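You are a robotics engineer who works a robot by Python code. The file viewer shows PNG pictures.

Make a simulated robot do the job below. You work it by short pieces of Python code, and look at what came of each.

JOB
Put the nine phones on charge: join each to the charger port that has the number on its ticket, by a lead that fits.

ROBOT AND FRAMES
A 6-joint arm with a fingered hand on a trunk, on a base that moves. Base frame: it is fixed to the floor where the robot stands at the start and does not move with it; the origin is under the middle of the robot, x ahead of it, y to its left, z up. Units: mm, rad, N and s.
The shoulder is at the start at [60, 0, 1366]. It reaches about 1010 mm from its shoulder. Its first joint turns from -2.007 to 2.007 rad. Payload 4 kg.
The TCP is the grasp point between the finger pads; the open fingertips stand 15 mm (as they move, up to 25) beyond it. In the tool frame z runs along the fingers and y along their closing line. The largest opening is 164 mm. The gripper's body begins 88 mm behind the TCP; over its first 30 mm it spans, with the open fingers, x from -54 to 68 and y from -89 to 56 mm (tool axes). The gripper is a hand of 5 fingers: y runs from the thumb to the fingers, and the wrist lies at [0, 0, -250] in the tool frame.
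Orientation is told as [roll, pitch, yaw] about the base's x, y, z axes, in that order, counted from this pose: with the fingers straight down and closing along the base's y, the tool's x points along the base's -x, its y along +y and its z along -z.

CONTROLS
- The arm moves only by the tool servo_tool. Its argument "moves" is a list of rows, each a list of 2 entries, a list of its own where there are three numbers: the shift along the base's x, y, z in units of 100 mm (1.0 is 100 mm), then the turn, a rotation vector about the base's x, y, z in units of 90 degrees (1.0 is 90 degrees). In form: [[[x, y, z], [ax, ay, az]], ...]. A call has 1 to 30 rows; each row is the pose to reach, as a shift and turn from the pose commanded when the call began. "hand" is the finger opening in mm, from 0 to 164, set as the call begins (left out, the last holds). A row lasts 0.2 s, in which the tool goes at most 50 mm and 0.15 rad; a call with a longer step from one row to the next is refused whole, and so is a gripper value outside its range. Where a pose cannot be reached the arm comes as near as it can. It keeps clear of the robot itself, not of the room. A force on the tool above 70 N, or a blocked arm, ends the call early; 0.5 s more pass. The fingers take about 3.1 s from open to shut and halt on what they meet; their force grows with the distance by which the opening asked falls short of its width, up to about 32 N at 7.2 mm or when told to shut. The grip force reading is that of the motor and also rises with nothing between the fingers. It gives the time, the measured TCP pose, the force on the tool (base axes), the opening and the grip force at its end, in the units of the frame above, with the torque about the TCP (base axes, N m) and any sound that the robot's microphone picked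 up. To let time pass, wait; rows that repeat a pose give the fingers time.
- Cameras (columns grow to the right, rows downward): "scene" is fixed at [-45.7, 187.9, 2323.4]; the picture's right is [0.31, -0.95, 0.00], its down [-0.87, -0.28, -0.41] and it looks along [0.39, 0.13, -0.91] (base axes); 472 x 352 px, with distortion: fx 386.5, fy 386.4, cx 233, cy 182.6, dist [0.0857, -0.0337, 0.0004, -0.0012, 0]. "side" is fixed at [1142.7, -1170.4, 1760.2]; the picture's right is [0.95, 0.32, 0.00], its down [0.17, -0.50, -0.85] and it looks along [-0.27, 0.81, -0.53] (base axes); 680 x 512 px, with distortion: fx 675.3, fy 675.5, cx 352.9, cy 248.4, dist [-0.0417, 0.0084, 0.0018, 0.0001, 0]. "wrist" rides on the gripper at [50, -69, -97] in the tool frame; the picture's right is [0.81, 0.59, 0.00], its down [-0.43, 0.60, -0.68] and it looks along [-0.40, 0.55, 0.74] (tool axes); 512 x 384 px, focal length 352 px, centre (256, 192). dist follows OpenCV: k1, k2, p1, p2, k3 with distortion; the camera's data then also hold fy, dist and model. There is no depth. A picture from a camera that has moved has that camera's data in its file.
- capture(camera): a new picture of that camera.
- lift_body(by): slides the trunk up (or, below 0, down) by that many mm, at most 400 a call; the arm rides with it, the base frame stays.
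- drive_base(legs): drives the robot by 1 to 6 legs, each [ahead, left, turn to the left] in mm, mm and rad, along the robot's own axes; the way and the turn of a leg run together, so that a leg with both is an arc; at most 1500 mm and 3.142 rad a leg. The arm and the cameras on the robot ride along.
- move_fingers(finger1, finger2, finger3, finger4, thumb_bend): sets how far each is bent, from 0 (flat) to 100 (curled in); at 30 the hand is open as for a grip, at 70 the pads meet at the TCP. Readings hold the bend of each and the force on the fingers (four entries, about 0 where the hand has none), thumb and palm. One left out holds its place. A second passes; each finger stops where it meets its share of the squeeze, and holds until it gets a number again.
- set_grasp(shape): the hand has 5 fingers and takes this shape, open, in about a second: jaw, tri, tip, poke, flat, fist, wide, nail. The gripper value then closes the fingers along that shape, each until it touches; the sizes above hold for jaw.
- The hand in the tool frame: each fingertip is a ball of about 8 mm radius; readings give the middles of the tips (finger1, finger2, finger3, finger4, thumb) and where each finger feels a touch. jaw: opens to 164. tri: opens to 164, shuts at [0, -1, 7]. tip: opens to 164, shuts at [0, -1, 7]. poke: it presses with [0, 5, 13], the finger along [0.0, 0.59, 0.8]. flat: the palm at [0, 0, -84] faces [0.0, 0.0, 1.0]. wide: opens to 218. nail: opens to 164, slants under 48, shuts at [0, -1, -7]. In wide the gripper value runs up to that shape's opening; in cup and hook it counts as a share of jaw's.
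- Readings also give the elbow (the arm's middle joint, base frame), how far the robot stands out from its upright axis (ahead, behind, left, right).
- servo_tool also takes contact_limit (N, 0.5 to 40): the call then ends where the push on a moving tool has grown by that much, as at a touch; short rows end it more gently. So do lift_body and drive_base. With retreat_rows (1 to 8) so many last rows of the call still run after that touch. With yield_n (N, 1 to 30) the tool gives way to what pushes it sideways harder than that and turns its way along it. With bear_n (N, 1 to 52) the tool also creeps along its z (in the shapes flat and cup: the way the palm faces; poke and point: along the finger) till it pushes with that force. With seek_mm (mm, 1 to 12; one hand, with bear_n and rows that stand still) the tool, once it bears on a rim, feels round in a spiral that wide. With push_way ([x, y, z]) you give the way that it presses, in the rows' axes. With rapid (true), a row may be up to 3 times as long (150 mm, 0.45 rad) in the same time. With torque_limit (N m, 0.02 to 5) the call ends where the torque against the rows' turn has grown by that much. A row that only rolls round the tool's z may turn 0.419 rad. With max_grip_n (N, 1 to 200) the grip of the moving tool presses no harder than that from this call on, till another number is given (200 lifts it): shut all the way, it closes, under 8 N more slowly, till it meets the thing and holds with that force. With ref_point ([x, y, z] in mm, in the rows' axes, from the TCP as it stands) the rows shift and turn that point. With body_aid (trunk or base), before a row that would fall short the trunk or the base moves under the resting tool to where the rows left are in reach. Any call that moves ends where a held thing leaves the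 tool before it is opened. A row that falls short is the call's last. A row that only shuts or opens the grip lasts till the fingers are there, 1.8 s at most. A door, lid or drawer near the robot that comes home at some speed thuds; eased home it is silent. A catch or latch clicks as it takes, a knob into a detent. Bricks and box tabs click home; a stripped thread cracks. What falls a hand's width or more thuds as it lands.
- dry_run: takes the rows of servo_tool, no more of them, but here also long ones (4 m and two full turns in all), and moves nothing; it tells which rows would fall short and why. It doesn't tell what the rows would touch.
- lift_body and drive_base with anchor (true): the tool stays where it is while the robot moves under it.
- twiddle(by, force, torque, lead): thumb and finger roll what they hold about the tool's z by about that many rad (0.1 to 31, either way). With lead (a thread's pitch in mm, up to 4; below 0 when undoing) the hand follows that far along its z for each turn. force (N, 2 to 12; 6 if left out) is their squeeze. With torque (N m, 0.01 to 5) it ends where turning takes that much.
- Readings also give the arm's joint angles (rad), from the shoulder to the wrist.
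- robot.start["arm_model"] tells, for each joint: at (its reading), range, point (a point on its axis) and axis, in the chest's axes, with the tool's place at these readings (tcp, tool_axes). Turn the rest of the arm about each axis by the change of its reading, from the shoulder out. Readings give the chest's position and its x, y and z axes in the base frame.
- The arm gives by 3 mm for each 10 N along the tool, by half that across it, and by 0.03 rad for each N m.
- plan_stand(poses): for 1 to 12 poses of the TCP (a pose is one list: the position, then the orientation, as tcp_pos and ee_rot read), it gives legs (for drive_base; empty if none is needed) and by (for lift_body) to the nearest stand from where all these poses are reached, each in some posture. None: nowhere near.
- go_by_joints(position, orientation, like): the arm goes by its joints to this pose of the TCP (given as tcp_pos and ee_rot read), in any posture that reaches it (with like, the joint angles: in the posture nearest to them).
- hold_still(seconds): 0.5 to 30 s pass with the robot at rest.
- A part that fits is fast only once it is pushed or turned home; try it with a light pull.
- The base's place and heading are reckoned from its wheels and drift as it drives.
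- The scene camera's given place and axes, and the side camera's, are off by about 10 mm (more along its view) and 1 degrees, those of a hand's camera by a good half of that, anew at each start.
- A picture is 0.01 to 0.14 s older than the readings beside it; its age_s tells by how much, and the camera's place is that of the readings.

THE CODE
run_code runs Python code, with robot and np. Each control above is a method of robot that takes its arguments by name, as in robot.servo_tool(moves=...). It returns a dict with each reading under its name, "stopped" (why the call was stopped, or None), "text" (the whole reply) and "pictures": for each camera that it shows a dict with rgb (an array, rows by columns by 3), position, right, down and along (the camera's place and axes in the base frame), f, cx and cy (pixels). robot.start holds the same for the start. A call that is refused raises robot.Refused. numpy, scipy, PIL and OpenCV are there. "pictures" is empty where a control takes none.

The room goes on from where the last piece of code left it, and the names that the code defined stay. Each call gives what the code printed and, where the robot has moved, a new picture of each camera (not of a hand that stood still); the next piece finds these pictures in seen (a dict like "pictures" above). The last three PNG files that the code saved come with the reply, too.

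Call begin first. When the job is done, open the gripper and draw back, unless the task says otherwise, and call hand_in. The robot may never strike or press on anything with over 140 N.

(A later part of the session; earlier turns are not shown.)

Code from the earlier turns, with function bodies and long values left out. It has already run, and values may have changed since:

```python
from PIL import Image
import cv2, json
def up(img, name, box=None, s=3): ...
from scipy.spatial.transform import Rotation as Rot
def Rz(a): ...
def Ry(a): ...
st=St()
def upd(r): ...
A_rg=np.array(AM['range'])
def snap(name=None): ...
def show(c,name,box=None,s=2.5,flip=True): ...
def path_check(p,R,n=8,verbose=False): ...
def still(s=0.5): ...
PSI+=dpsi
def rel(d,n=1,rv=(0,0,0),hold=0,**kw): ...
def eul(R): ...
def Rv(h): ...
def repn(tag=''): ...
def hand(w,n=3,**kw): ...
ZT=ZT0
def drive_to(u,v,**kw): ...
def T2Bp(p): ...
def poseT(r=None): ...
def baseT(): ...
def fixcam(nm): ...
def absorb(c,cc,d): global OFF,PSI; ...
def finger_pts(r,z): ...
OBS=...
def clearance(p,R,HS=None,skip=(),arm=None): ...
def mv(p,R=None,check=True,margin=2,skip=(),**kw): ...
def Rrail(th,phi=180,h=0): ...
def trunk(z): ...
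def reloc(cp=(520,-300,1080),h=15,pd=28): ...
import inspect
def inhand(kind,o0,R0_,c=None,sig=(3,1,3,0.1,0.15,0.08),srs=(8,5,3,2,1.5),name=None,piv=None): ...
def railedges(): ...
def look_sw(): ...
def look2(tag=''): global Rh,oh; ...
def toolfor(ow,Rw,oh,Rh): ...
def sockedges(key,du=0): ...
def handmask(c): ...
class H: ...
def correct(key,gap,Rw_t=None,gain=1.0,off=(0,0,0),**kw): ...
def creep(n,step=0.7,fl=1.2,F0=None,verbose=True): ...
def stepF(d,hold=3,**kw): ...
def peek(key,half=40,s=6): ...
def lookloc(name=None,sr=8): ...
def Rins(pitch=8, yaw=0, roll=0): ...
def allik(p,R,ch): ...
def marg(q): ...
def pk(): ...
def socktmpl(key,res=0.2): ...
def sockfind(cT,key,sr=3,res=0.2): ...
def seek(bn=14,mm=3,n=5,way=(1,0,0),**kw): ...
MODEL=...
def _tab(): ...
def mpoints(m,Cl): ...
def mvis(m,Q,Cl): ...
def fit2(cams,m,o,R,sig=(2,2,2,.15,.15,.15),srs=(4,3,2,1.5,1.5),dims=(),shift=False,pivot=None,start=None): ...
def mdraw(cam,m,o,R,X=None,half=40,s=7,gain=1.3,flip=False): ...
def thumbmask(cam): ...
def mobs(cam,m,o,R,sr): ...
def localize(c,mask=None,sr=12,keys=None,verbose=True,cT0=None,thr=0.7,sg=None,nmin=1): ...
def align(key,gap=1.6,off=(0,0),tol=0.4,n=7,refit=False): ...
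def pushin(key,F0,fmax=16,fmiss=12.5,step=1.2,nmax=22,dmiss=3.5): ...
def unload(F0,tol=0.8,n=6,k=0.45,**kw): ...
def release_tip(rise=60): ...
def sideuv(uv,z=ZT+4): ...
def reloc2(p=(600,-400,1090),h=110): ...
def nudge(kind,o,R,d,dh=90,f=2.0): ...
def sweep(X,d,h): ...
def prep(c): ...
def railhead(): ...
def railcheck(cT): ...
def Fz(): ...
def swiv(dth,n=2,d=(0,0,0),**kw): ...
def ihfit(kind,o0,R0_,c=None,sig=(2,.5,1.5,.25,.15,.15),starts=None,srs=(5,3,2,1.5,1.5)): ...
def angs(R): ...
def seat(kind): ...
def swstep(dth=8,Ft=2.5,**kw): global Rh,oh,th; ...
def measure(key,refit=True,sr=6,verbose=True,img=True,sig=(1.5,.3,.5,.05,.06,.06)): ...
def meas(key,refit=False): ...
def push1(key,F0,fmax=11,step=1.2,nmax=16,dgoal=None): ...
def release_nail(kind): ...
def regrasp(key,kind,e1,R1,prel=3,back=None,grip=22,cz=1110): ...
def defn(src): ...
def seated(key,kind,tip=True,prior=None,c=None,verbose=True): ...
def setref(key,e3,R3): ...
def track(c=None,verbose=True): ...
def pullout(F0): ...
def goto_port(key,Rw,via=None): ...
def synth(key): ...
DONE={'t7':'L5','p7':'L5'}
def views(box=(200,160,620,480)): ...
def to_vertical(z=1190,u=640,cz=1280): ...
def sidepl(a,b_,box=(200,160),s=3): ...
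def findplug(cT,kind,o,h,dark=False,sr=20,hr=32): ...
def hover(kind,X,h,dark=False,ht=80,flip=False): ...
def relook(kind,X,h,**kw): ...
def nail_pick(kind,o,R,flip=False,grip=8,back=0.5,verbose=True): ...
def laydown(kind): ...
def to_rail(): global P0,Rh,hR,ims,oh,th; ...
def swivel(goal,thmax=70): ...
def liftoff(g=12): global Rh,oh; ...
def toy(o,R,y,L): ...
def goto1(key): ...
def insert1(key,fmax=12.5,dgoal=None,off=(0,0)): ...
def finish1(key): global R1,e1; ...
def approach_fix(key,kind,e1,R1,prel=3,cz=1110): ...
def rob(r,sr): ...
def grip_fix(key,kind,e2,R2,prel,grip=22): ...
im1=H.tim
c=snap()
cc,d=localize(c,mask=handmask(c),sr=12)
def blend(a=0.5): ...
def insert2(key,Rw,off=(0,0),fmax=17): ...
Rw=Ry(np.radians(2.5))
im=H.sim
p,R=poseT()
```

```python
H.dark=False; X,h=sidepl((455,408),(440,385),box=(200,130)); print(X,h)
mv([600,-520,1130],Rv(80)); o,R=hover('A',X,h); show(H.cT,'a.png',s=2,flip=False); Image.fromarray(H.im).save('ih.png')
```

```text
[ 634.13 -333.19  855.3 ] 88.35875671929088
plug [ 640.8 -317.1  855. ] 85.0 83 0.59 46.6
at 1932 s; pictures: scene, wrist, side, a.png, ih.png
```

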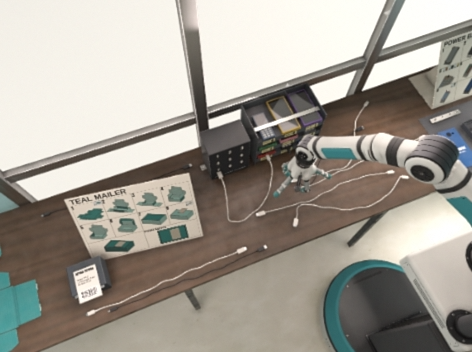

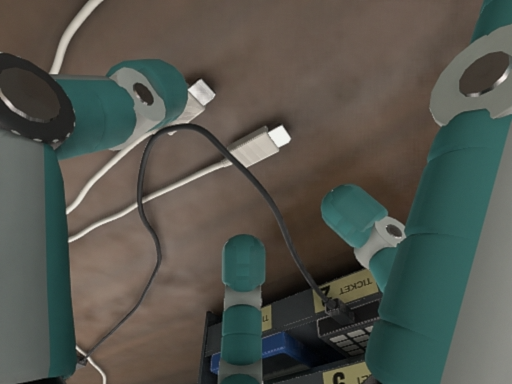

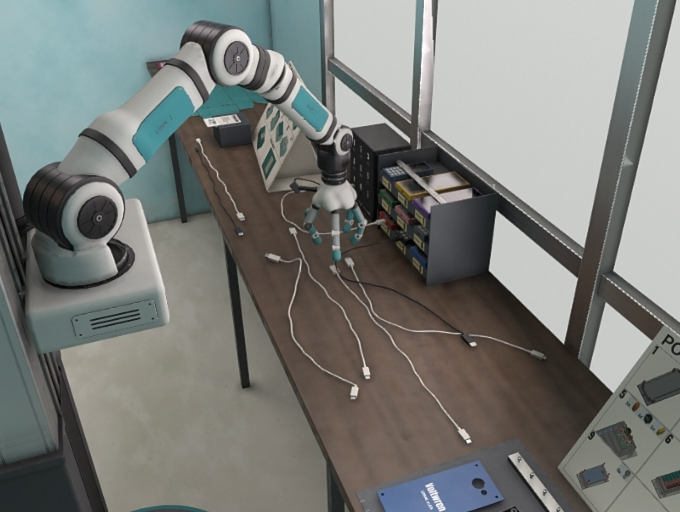

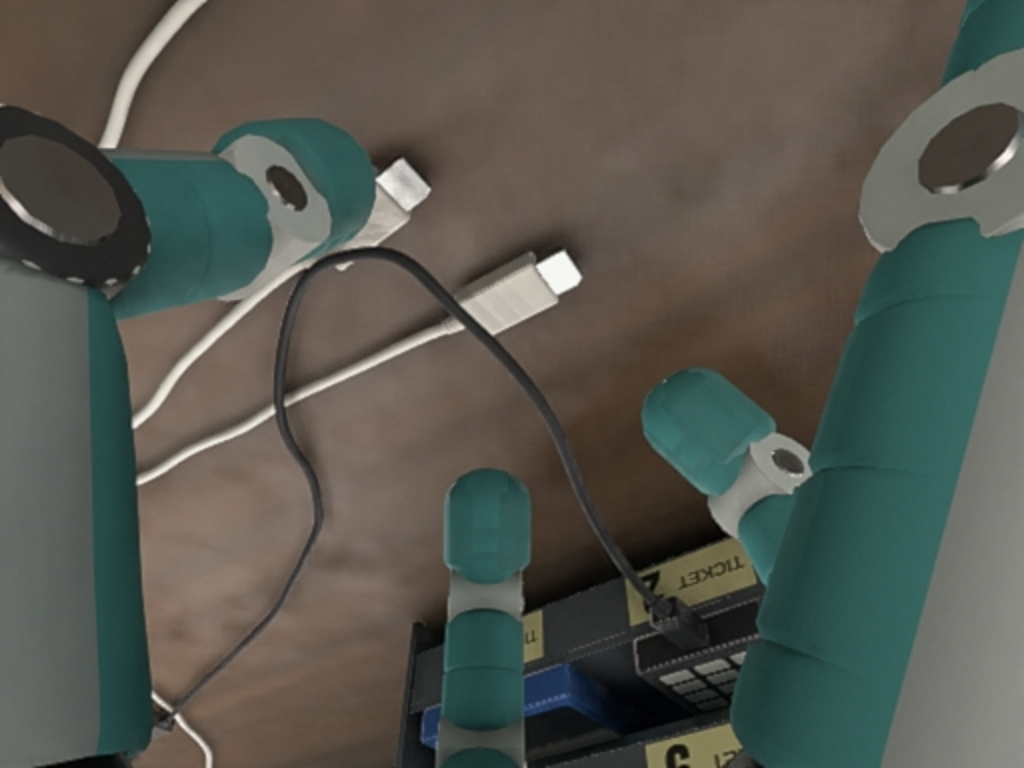

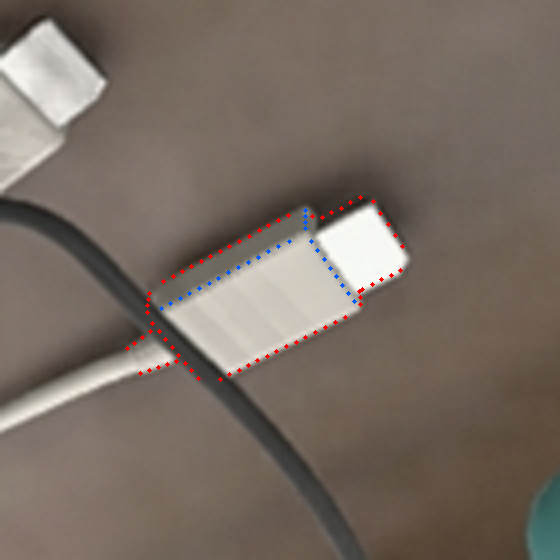

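```python
import inspect
print(OBS)
views((200,130,680,480))
```

```text
{'table': ([385, -1700, 826], [930, 1590, 851.3]), 'rack': ([769, -491, 800], [937, -200, 1040]), 'wallR': ([770, -491.3, 800], [937, -487.3, 1065.5]), 'wallL': ([770, -204, 800], [937, -200, 1065.5]), 'bar': ([815, -490, 1030], [830, -200, 1045]), 'rackback': ([930, -491, 800], [937, -200, 1065.5]), 'charger': ([769, -167.5, 800], [872, -4, 1066]), 'window': ([938, -2000, 0], [1100, 2000, 2500]), 'sign': ([585, 90, 800], [815, 530, 990]), 'signtop': ([650, 90, 800], [770, 530, 1120]), 'printer': ([450, 490, 800], [610, 620, 915]), 'pbsign': ([725, -1500, 800], [915, -1045, 1125])}
at 1932 s; pictures: side.png, scene.png
```

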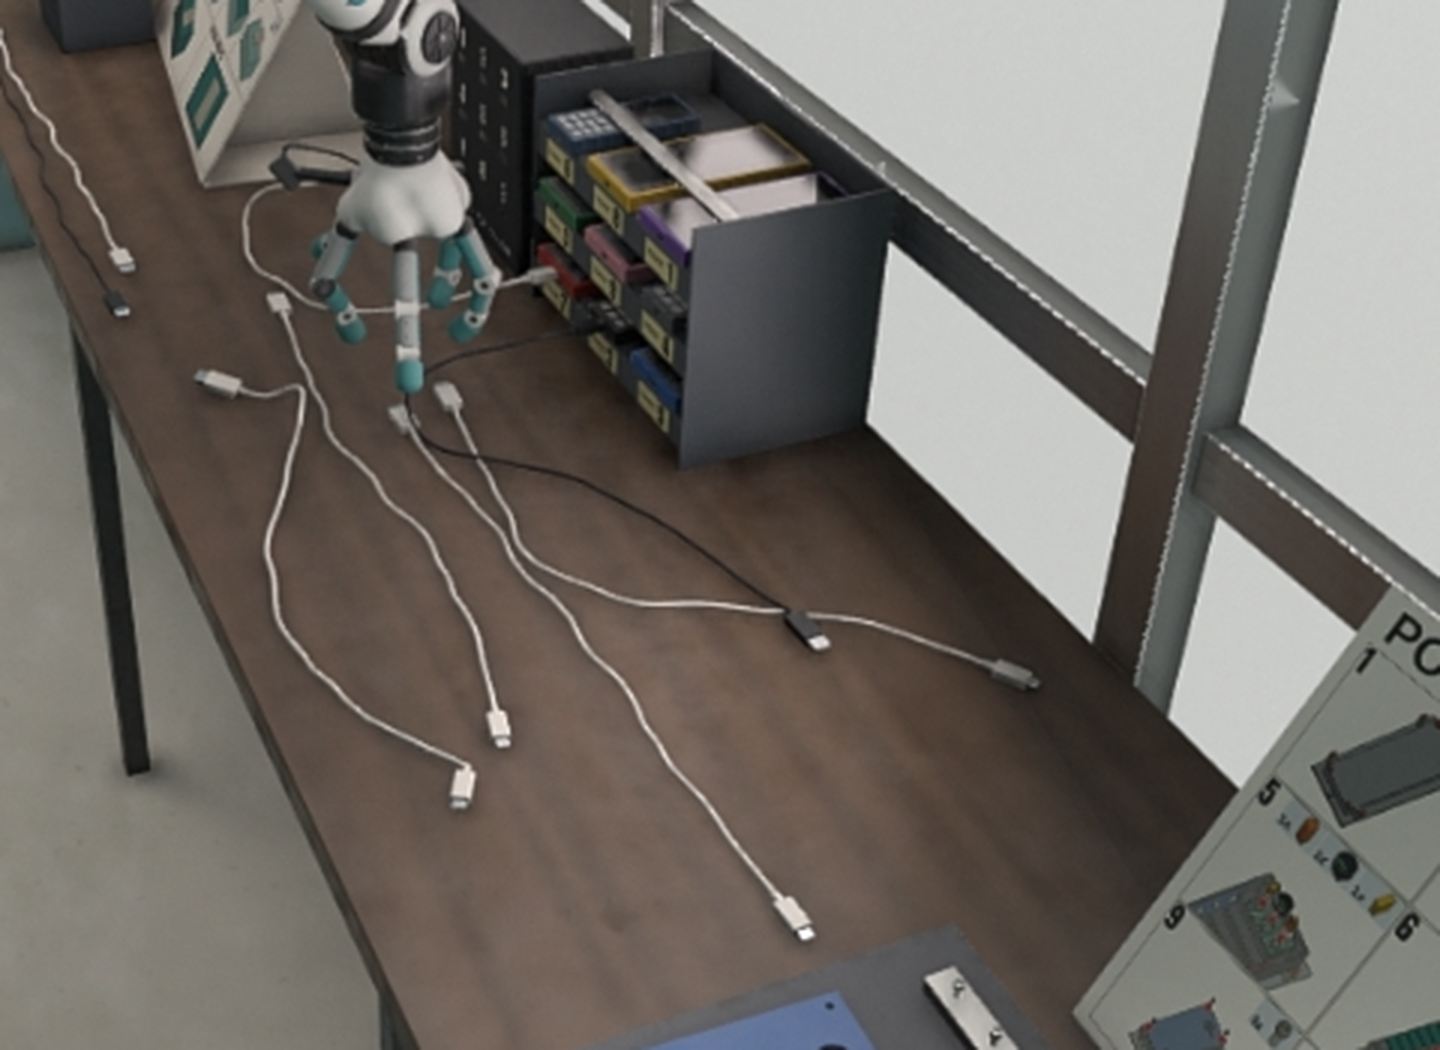

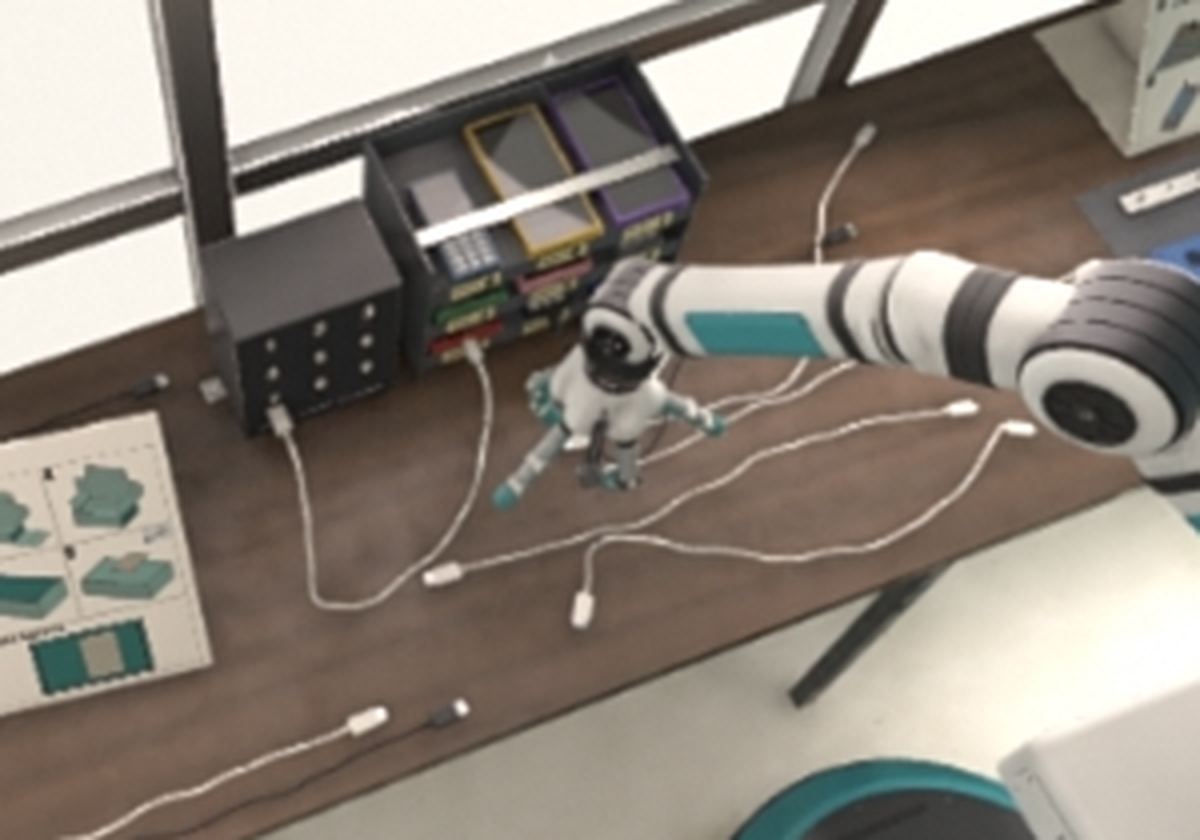

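```python
c=snap(); show(c,'w.png',s=2)
```

```text
    if H.score<6: e3,R3=e2,R2; print('  weak fit')
    setref(key,e3,R3); print('  inhand',H.o.round(2),eul(H.R@Rins(0)).round(1)); H.im=np.hstack([im1,im2])

at 1932 s; pictures: w.png
```

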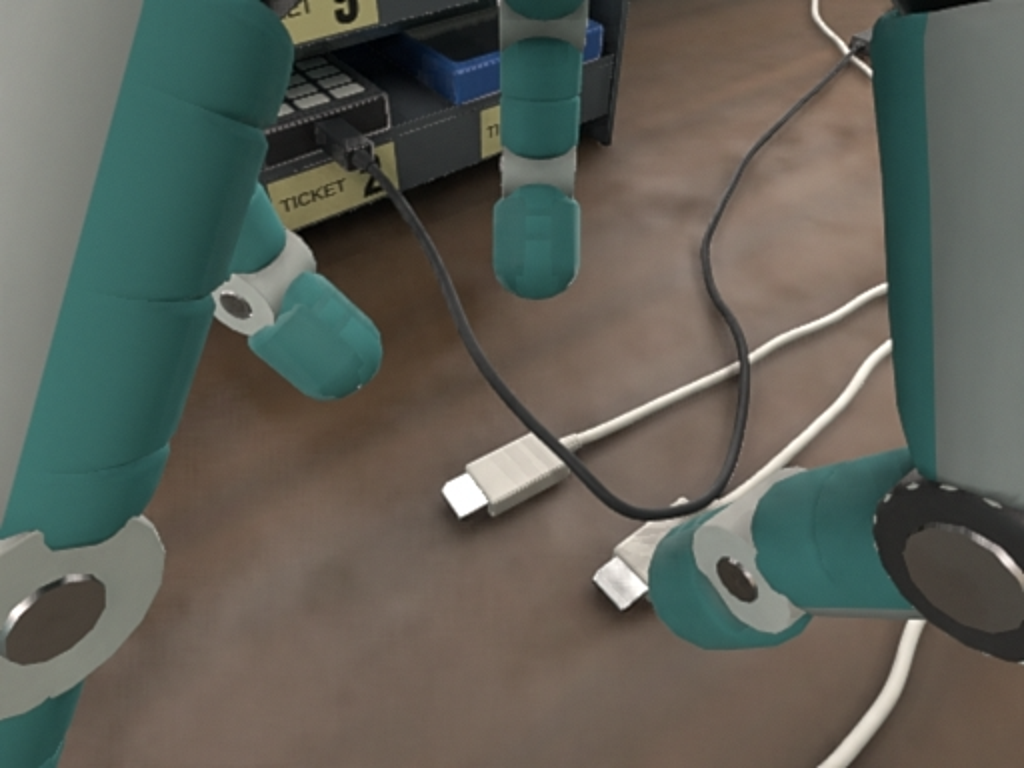

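```python
H.kind='A'; H.dark=False
o,R=relook('A',o-MODEL['A']['L']/2*R[:,0],eul(R)[2])
ok=nail_pick('A',o,R,back=-4); print(ok)
c=snap(); show(c,'w.png',s=2)
```

```text
plug [ 640.8 -317.2  855. ] 85.0 84 0.63 46.3
picked p [ 641.24 -327.32  875.83] w 13.7 gf 8.2 ff [0.0, 4.3, 4.0, 0.0, 7.7, 0.1] F [ 0.24 -0.01 -0.25] tips [8.7, 12.3, -7.0] [-8.1, 12.3, -8.0] [0.2, -14.9, -7.7] [[9.9, 7.5, -4.2], [-7.8, 6.0, -4.8], [-1.5, -9.1, -5.5]] 
True
at 1944 s; pictures: scene, wrist, side, w.png
```

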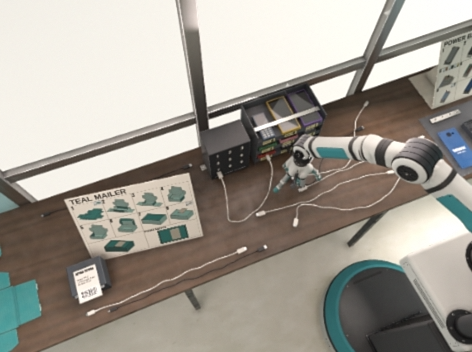

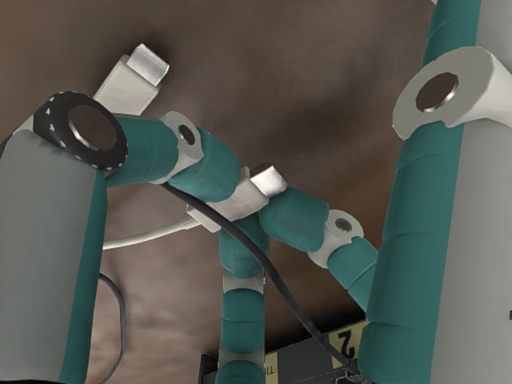

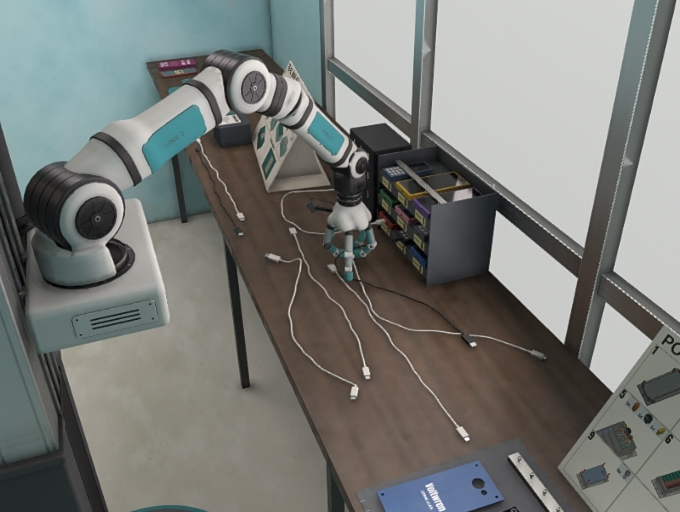

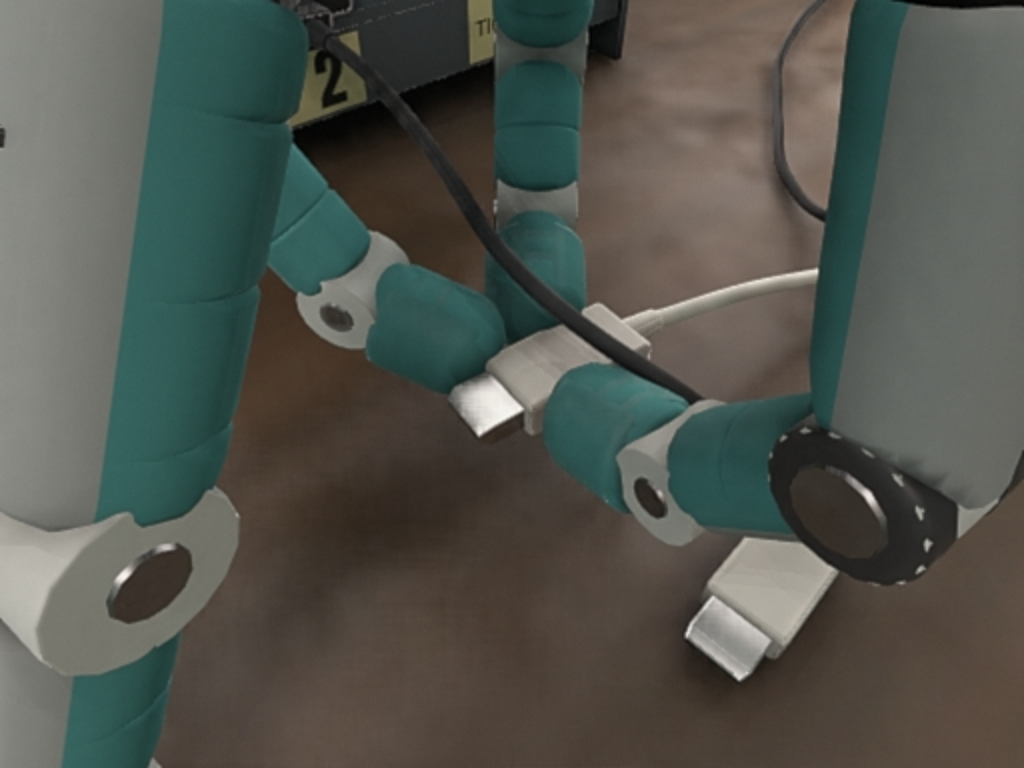

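```python
rel([0,45,-8],5,hold=1)
p,R_=poseT(); rel([0,0,-11],3,hold=1,contact_limit=1.5); print(poseT()[0][2]-ZT)
hand(34,6); still(0.5); repn('open')
c=snap(); show(c,'w0.png',s=1.5)
rel([-5,-70,1.5],12,hold=2,contact_limit=4); repn('brushed')
c=snap(); show(c,'w1.png',s=1.5)
rel([0,0,60],5,hold=1); hand(70,2,max_grip_n=200); rel([0,60,15],3,hold=3)
c=snap(); show(c,'w2.png',s=1.5)
```

```text
10.727148278503137
open p [ 642.1  -282.03  861.73] w 34.4 gf 0.1 ff [0.0, 0.0, 0.0, 0.0, 0.0, 0.0] F [-0.43  0.07 -0.1 ] tips [15.1, 20.1, -7.4] [-14.0, 21.0, -8.2] [-0.2, -25.0, -7.9] [] 
brushed p [ 636.33 -350.69  863.03] w 34.4 gf 0.0 ff [0.0, 0.0, 0.1, 0.1, 0.1, 0.0] F [ 0.03 -0.04 -0.2 ] tips [15.1, 20.1, -7.4] [-14.0, 21.0, -8.2] [-0.2, -25.0, -7.9] []
at 1957 s; pictures: scene, wrist, side, w0.png, w1.png, w2.png
```

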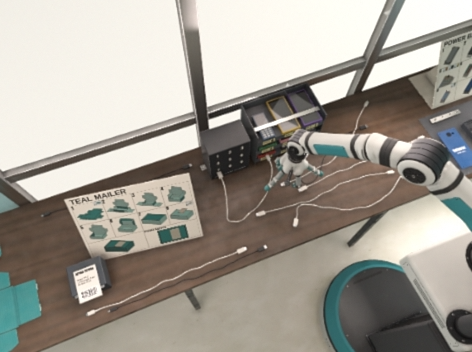

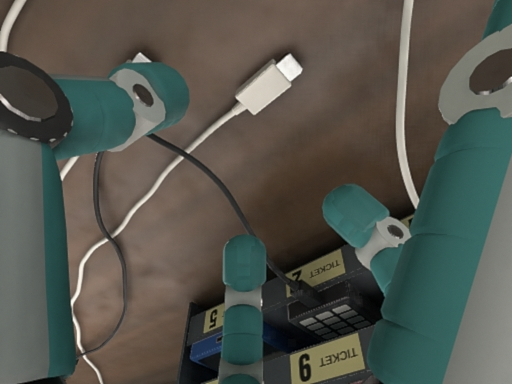

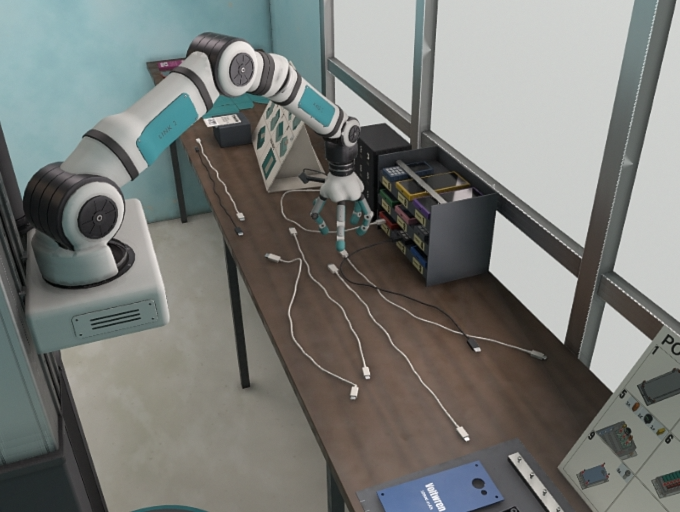

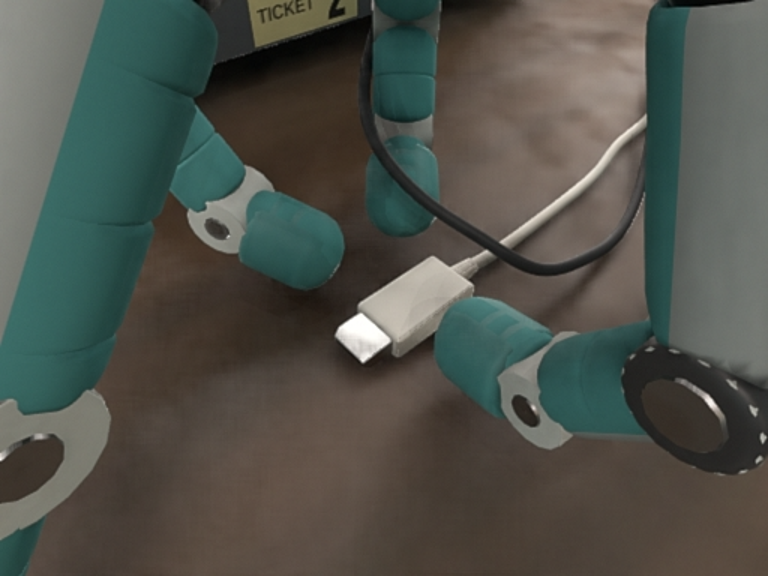

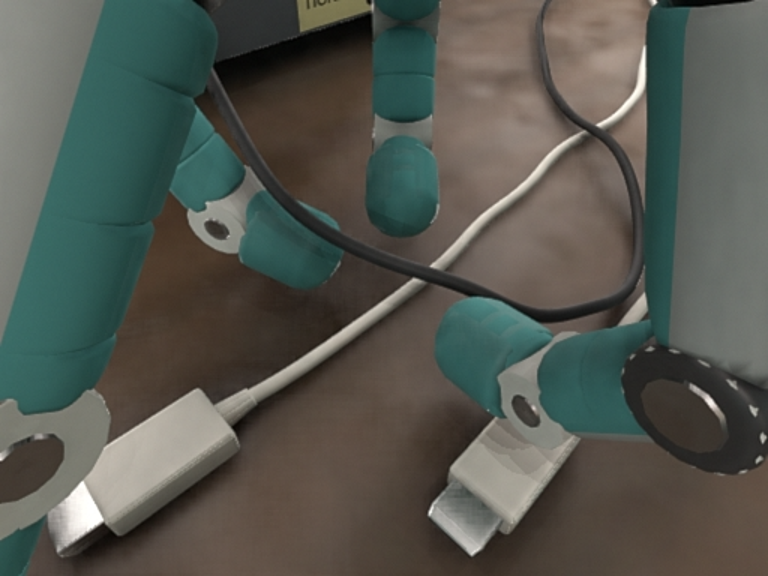

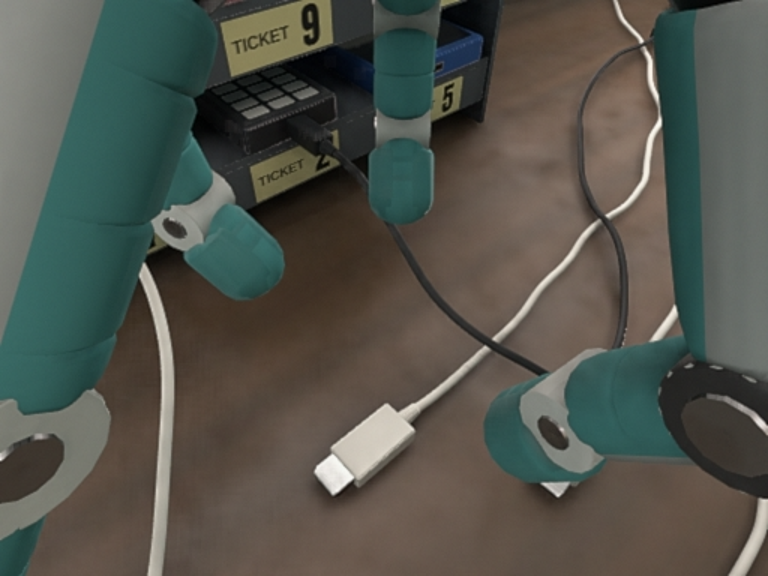

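```python
o,R=relook('A',[640,-284],90)
ok=nail_pick('A',o,R); print(ok)
if ok:
    mv([520,-300,ZT+45],Rv(110)); mv([470,-260,ZT+90],Rv(120)); repn()
views((200,130,680,480))
```

```text
plug [ 641.1 -271.   855. ] 91.3 91 0.5 56.8
picked p [ 641.72 -283.92  875.43] w 13.5 gf 7.8 ff [0.0, 3.8, 4.6, 0.1, 8.1, 0.0] F [ 0.04 -0.07 -0.24] tips [8.3, 12.3, -6.8] [-8.5, 13.8, -7.1] [-0.2, -15.2, -7.2] [[8.1, 6.7, -5.8], [-7.3, 6.9, -4.6], [0.0, -9.2, -6.4]] 
True
 p [ 471.92 -256.65  940.83] w 13.4 gf 8.0 ff [0.0, 4.8, 4.8, 0.0, 9.4, 0.0] F [ 0.49  0.12 -0.2 ] tips [8.3, 12.3, -6.8] [-8.5, 13.8, -7.1] [-0.2, -15.2, -7.2] [[8.3, 6.5, -4.1], [-8.0, 6.5, -4.1], [0.0, -9.0, -5.7]]
at 1970 s; pictures: scene, wrist, side, side.png, scene.png
```

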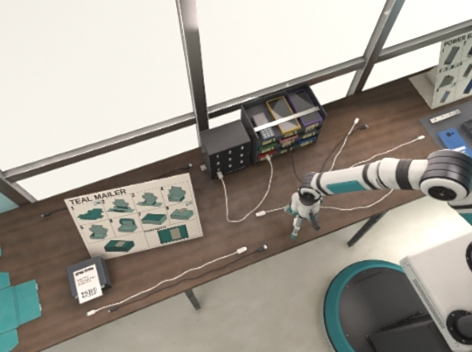

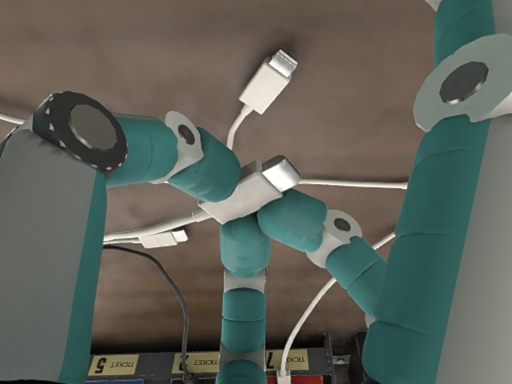

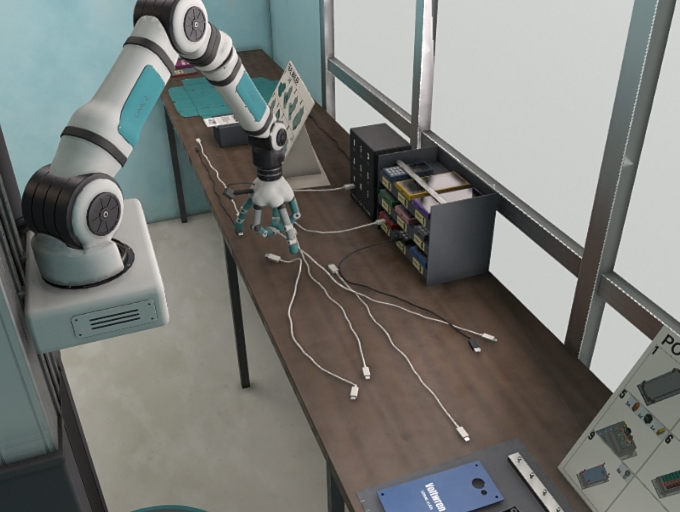

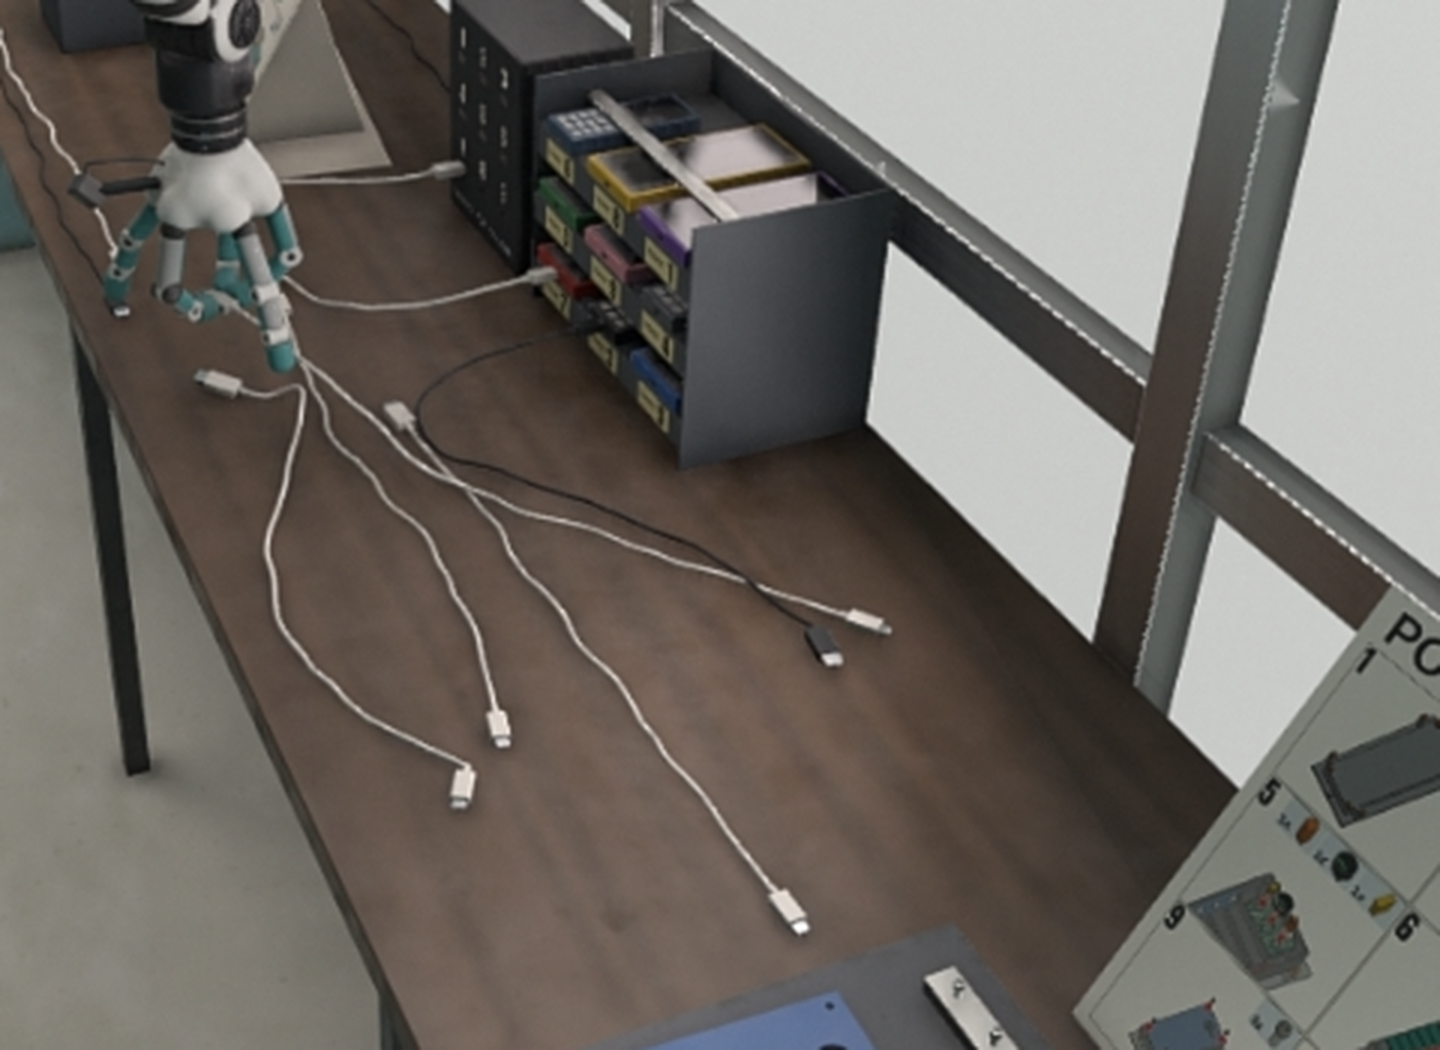

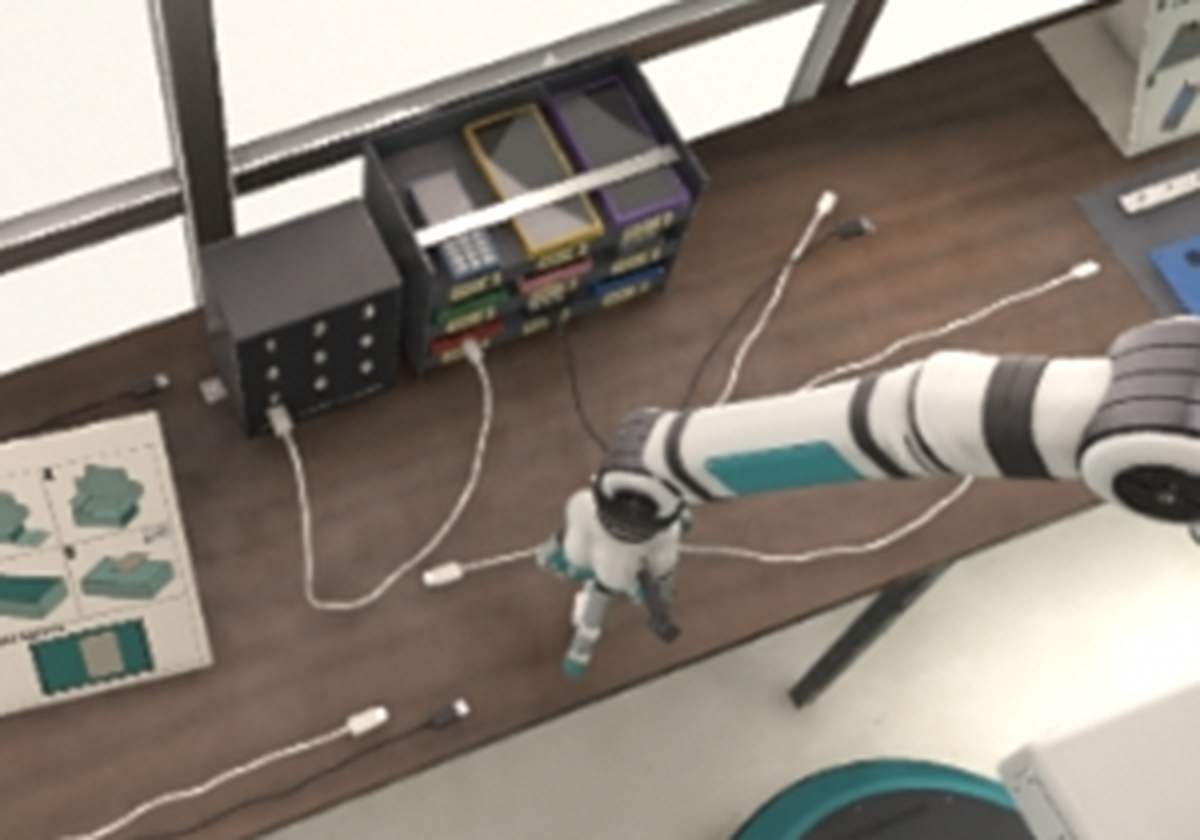

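```python
mv([460,-180,ZT+170],Rv(115)); mv([455,-130,ZT+230],Rv(115)); repn()
def sview(box=(200,130,680,480)):
    sc=fixcam('side'); up(sc['rgb'],'side.png',box=box,s=3); return sc
sc=sview()
```

```text
p [ 456.67 -131.26 1079.63] w 13.4 gf 7.4 ff [0.1, 4.8, 4.8, 0.0, 9.5, 0.0] F [-0.03  0.28  0.5 ] tips [8.3, 12.3, -6.8] [-8.5, 13.8, -7.1] [-0.2, -15.2, -7.2] [[9.2, 6.7, -4.5], [-7.8, 5.2, -3.0], [-0.3, -9.8, -5.5]]
at 1973 s; pictures: scene, wrist, side, side.png
```

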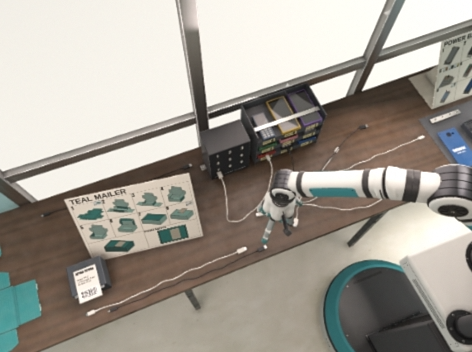

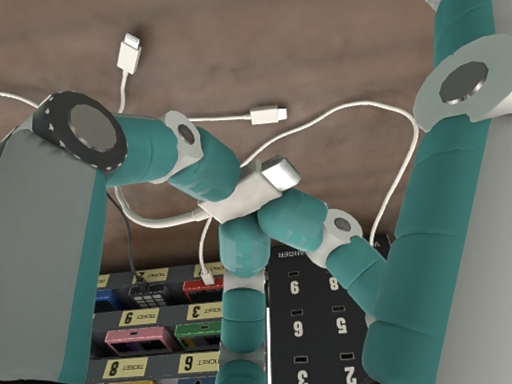

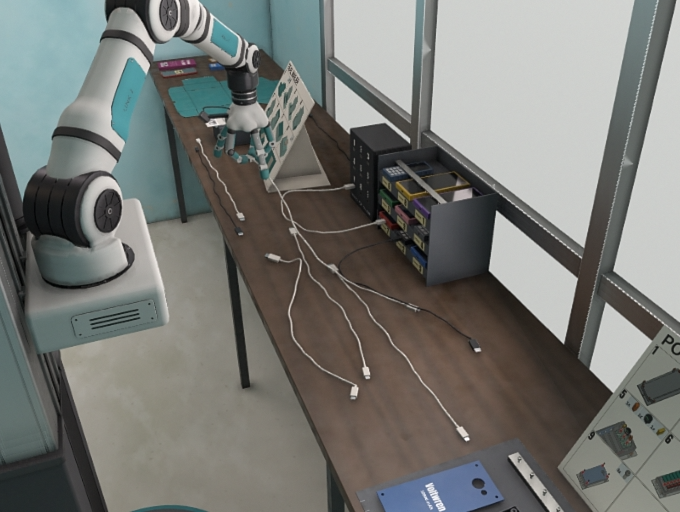

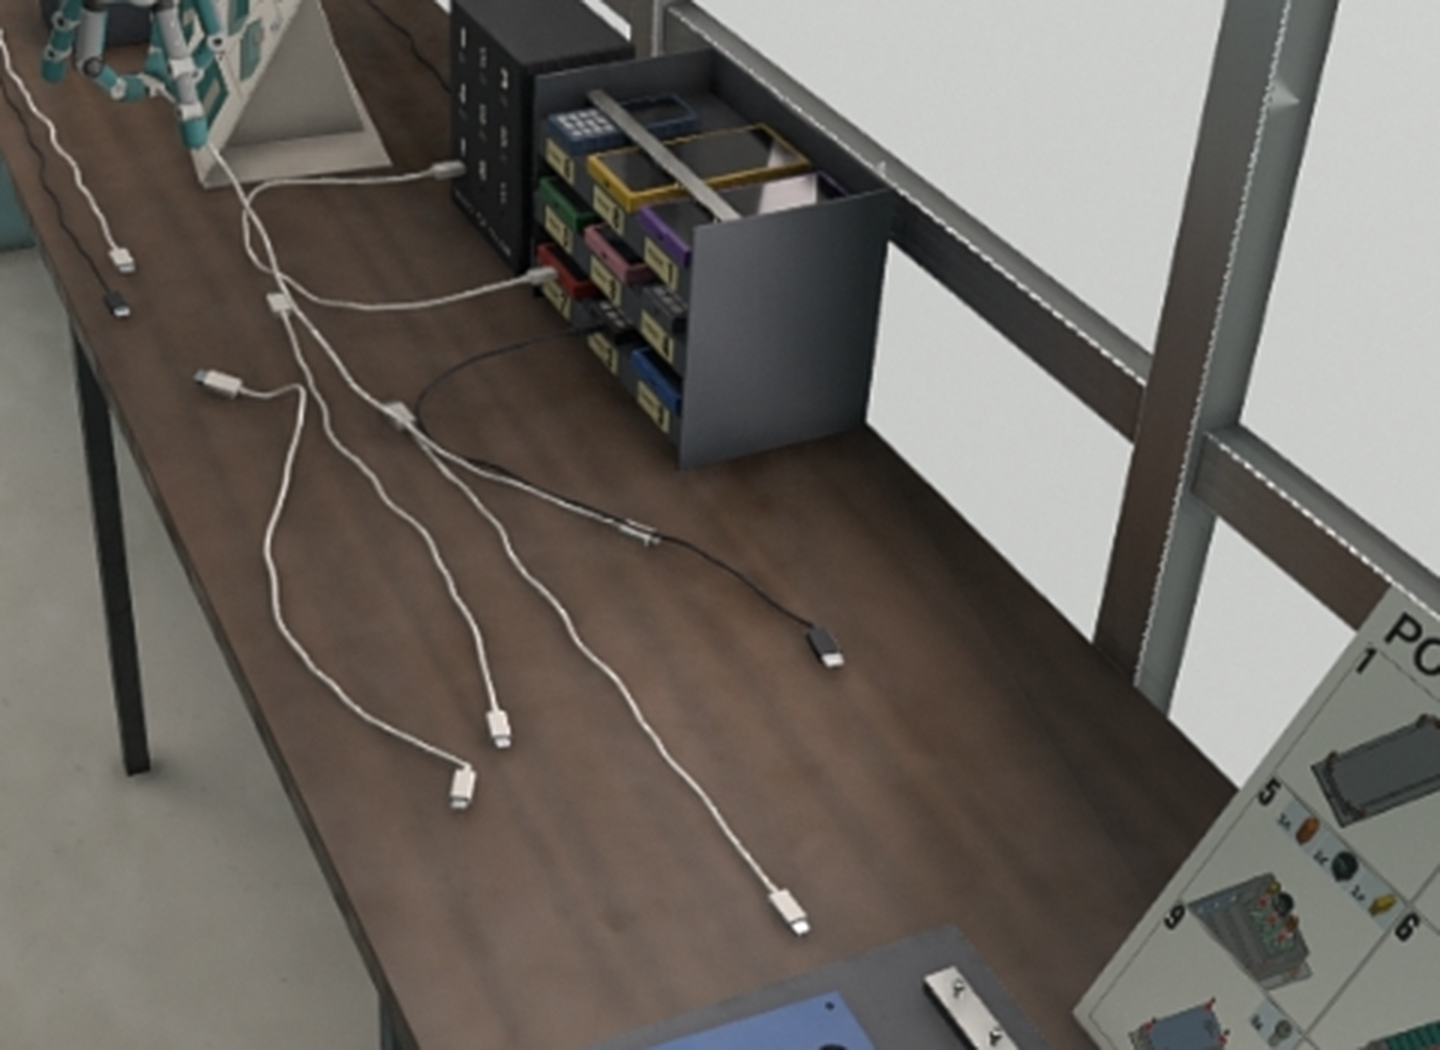

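```python
print(st.r['chest position'],baseT(),st.r['joint angles'])
for p_,h_ in (([500,-250,1300],110),([560,-300,1440],110),([640,-280,1440],90),([640,-280,1440],0),([640,-280,1440],-60)):
    w,mj,q=path_check(T2Bp(np.array(p_,float)),Rz(PSI)@Rv(h_)); print(p_,h_,round(w,1),round(mj,2),q.round(2))
print(A_rg)
```

```text
[416.3, -483.7, 1279.1] [  10.07 -639.17    0.14] [-0.911, 0.747, 0.0, 1.381, 0.003, 1.009, 0.476]
[500, -250, 1300] 110 0.0 0.06 [-0.72  0.39  0.    1.37  0.    1.37  0.38]
[560, -300, 1440] 110 61.8 0.09 [-0.59  0.27  0.    1.28  0.    1.41  0.25]
[640, -280, 1440] 90 80.6 0.11 [-0.55  0.45  0.    1.04  0.    1.41  0.55]
[640, -280, 1440] 0 80.6 0.17 [-0.55  0.45  0.    1.04  0.    1.41  2.12]
[640, -280, 1440] -60 91.1 0.18 [-0.5   0.45  0.    1.05  0.06  1.41  3.  ]
[[-1.95  1.95]
 [-0.31  2.71]
 [ 0.    0.  ]
 [ 0.03  2.57]
 [-2.86  2.86]
 [-1.41  1.41]
 [-3.    3.  ]]
at 1973 s; pictures: none, as the robot has not moved
```

```python
mv([530,-350,1250],Rv(100)); mv([570,-430,1300],Rv(90))
upd(robot.lift_body(by=150.)); still(1.0); repn(); print(st.r['chest position'])
sc=sview((150,0,630,400))
```

```text
p [ 569.   -429.85 1448.13] w 13.5 gf 8.1 ff [0.1, 4.7, 4.4, 0.1, 9.4, 0.1] F [-0.03  0.05 -0.31] tips [7.8, 11.9, -7.1] [-8.5, 13.8, -7.1] [-0.2, -15.2, -7.2] [[8.8, 6.0, -3.6], [-8.5, 6.0, -3.9], [0.3, -9.5, -4.9]] 
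[418.0, -484.0, 1427.8]
at 1981 s; pictures: scene, wrist, side, side.png
```

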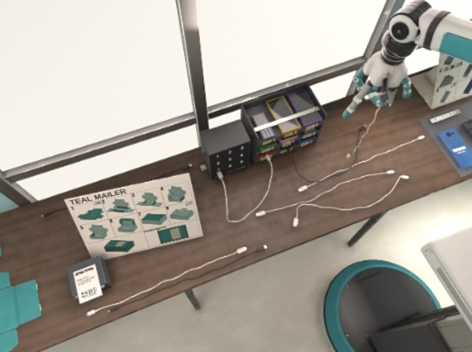

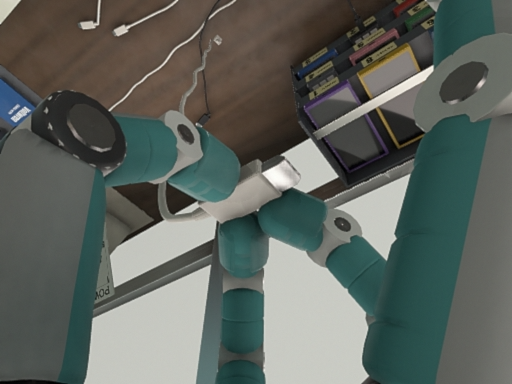

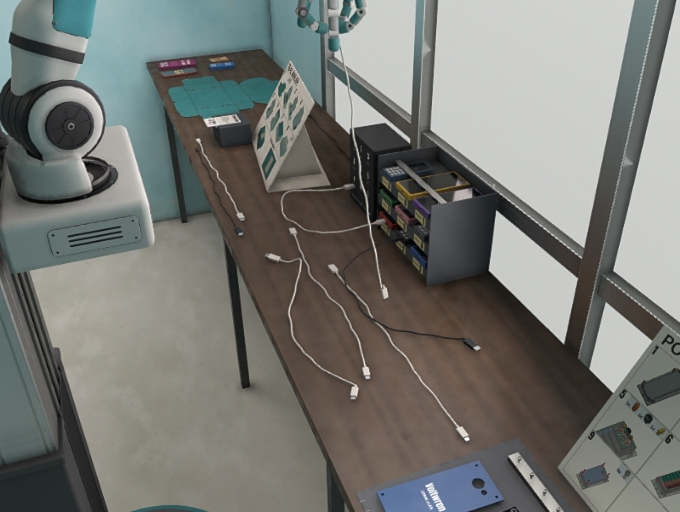

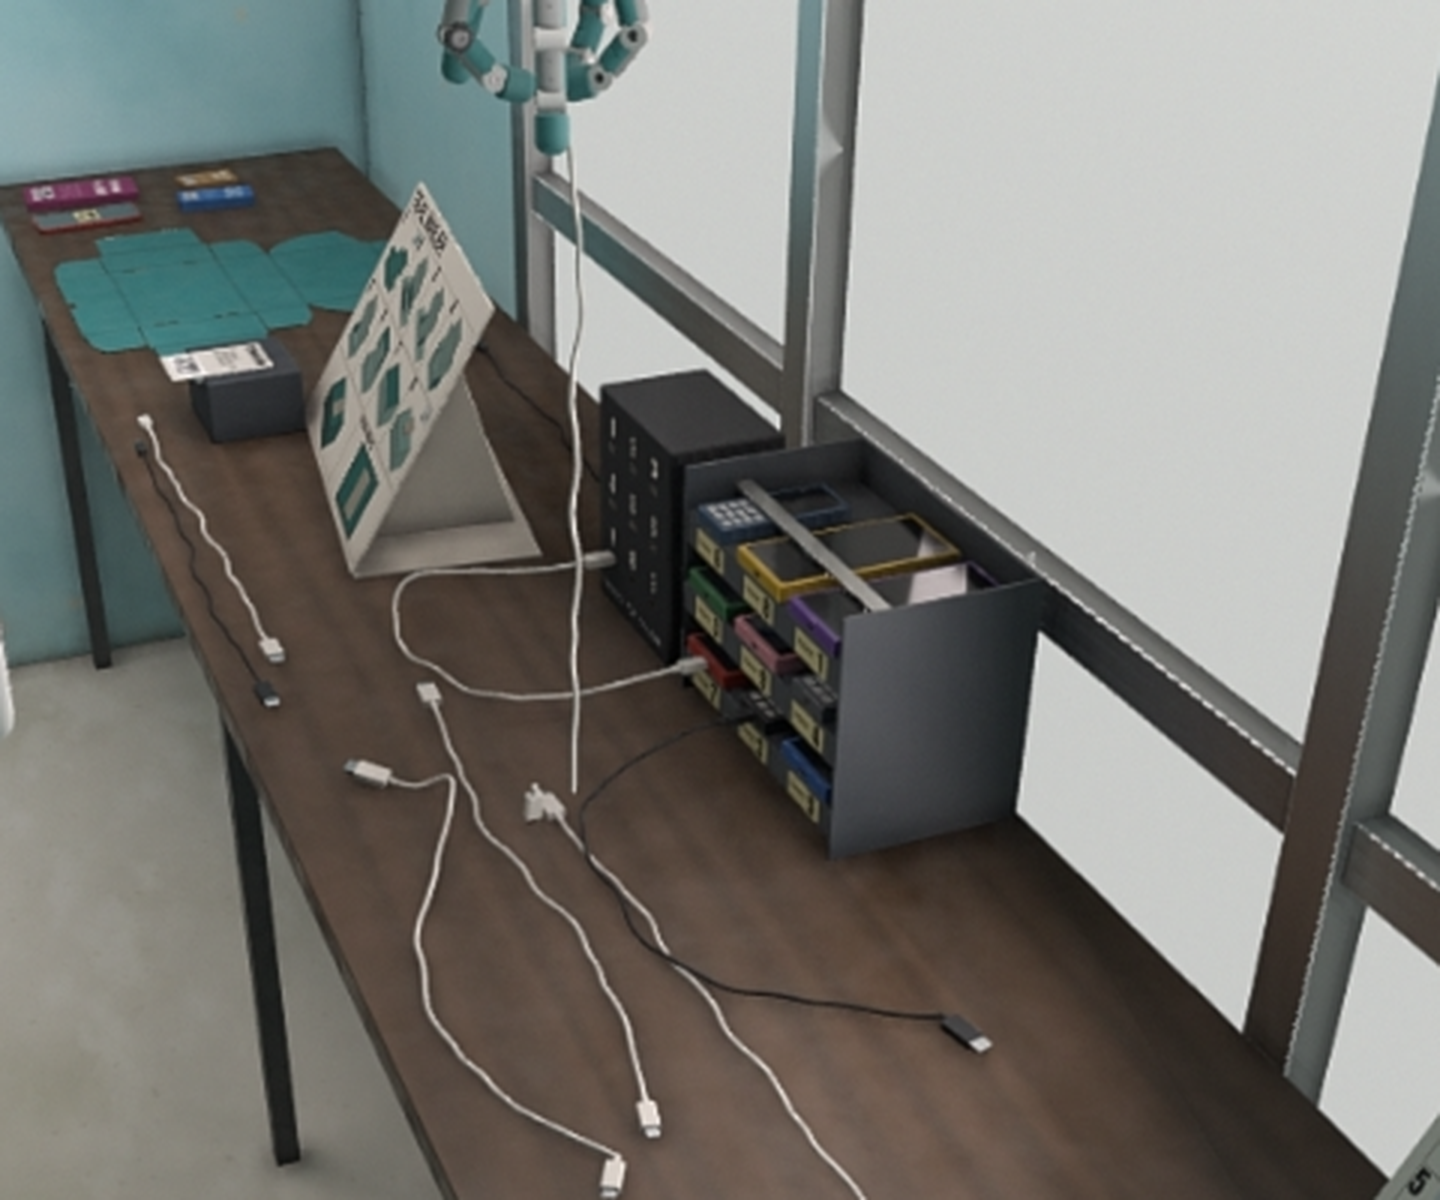

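```python
mv([640,-380,1450],Rv(30)); mv([680,-295,1450],Rv(-25)); still(3.0)
sc=sview((150,0,630,400))
```

```text
Traceback (most recent call last):
  File "code181", line 1, in <module>
    mv([640,-380,1450],Rv(30)); mv([680,-295,1450],Rv(-25)); still(3.0)
    ~~^^^^^^^^^^^^^^^^^^^^^^^^
  File "code80", line 37, in mv
    if w>1.5 or mj>0.8: raise RuntimeError(f'unreachable {w:.1f} {mj:.2f} {q}')
                        ^^^^^^^^^^^^^^^^^^^^^^^^^^^^^^^^^^^^^^^^^^^^^^^^^^^^^^^
RuntimeError: unreachable 6.3 0.14 [-0.42  0.53  0.    1.18  0.    1.41  1.47]
at 1981 s; pictures: none, as the robot has not moved
```

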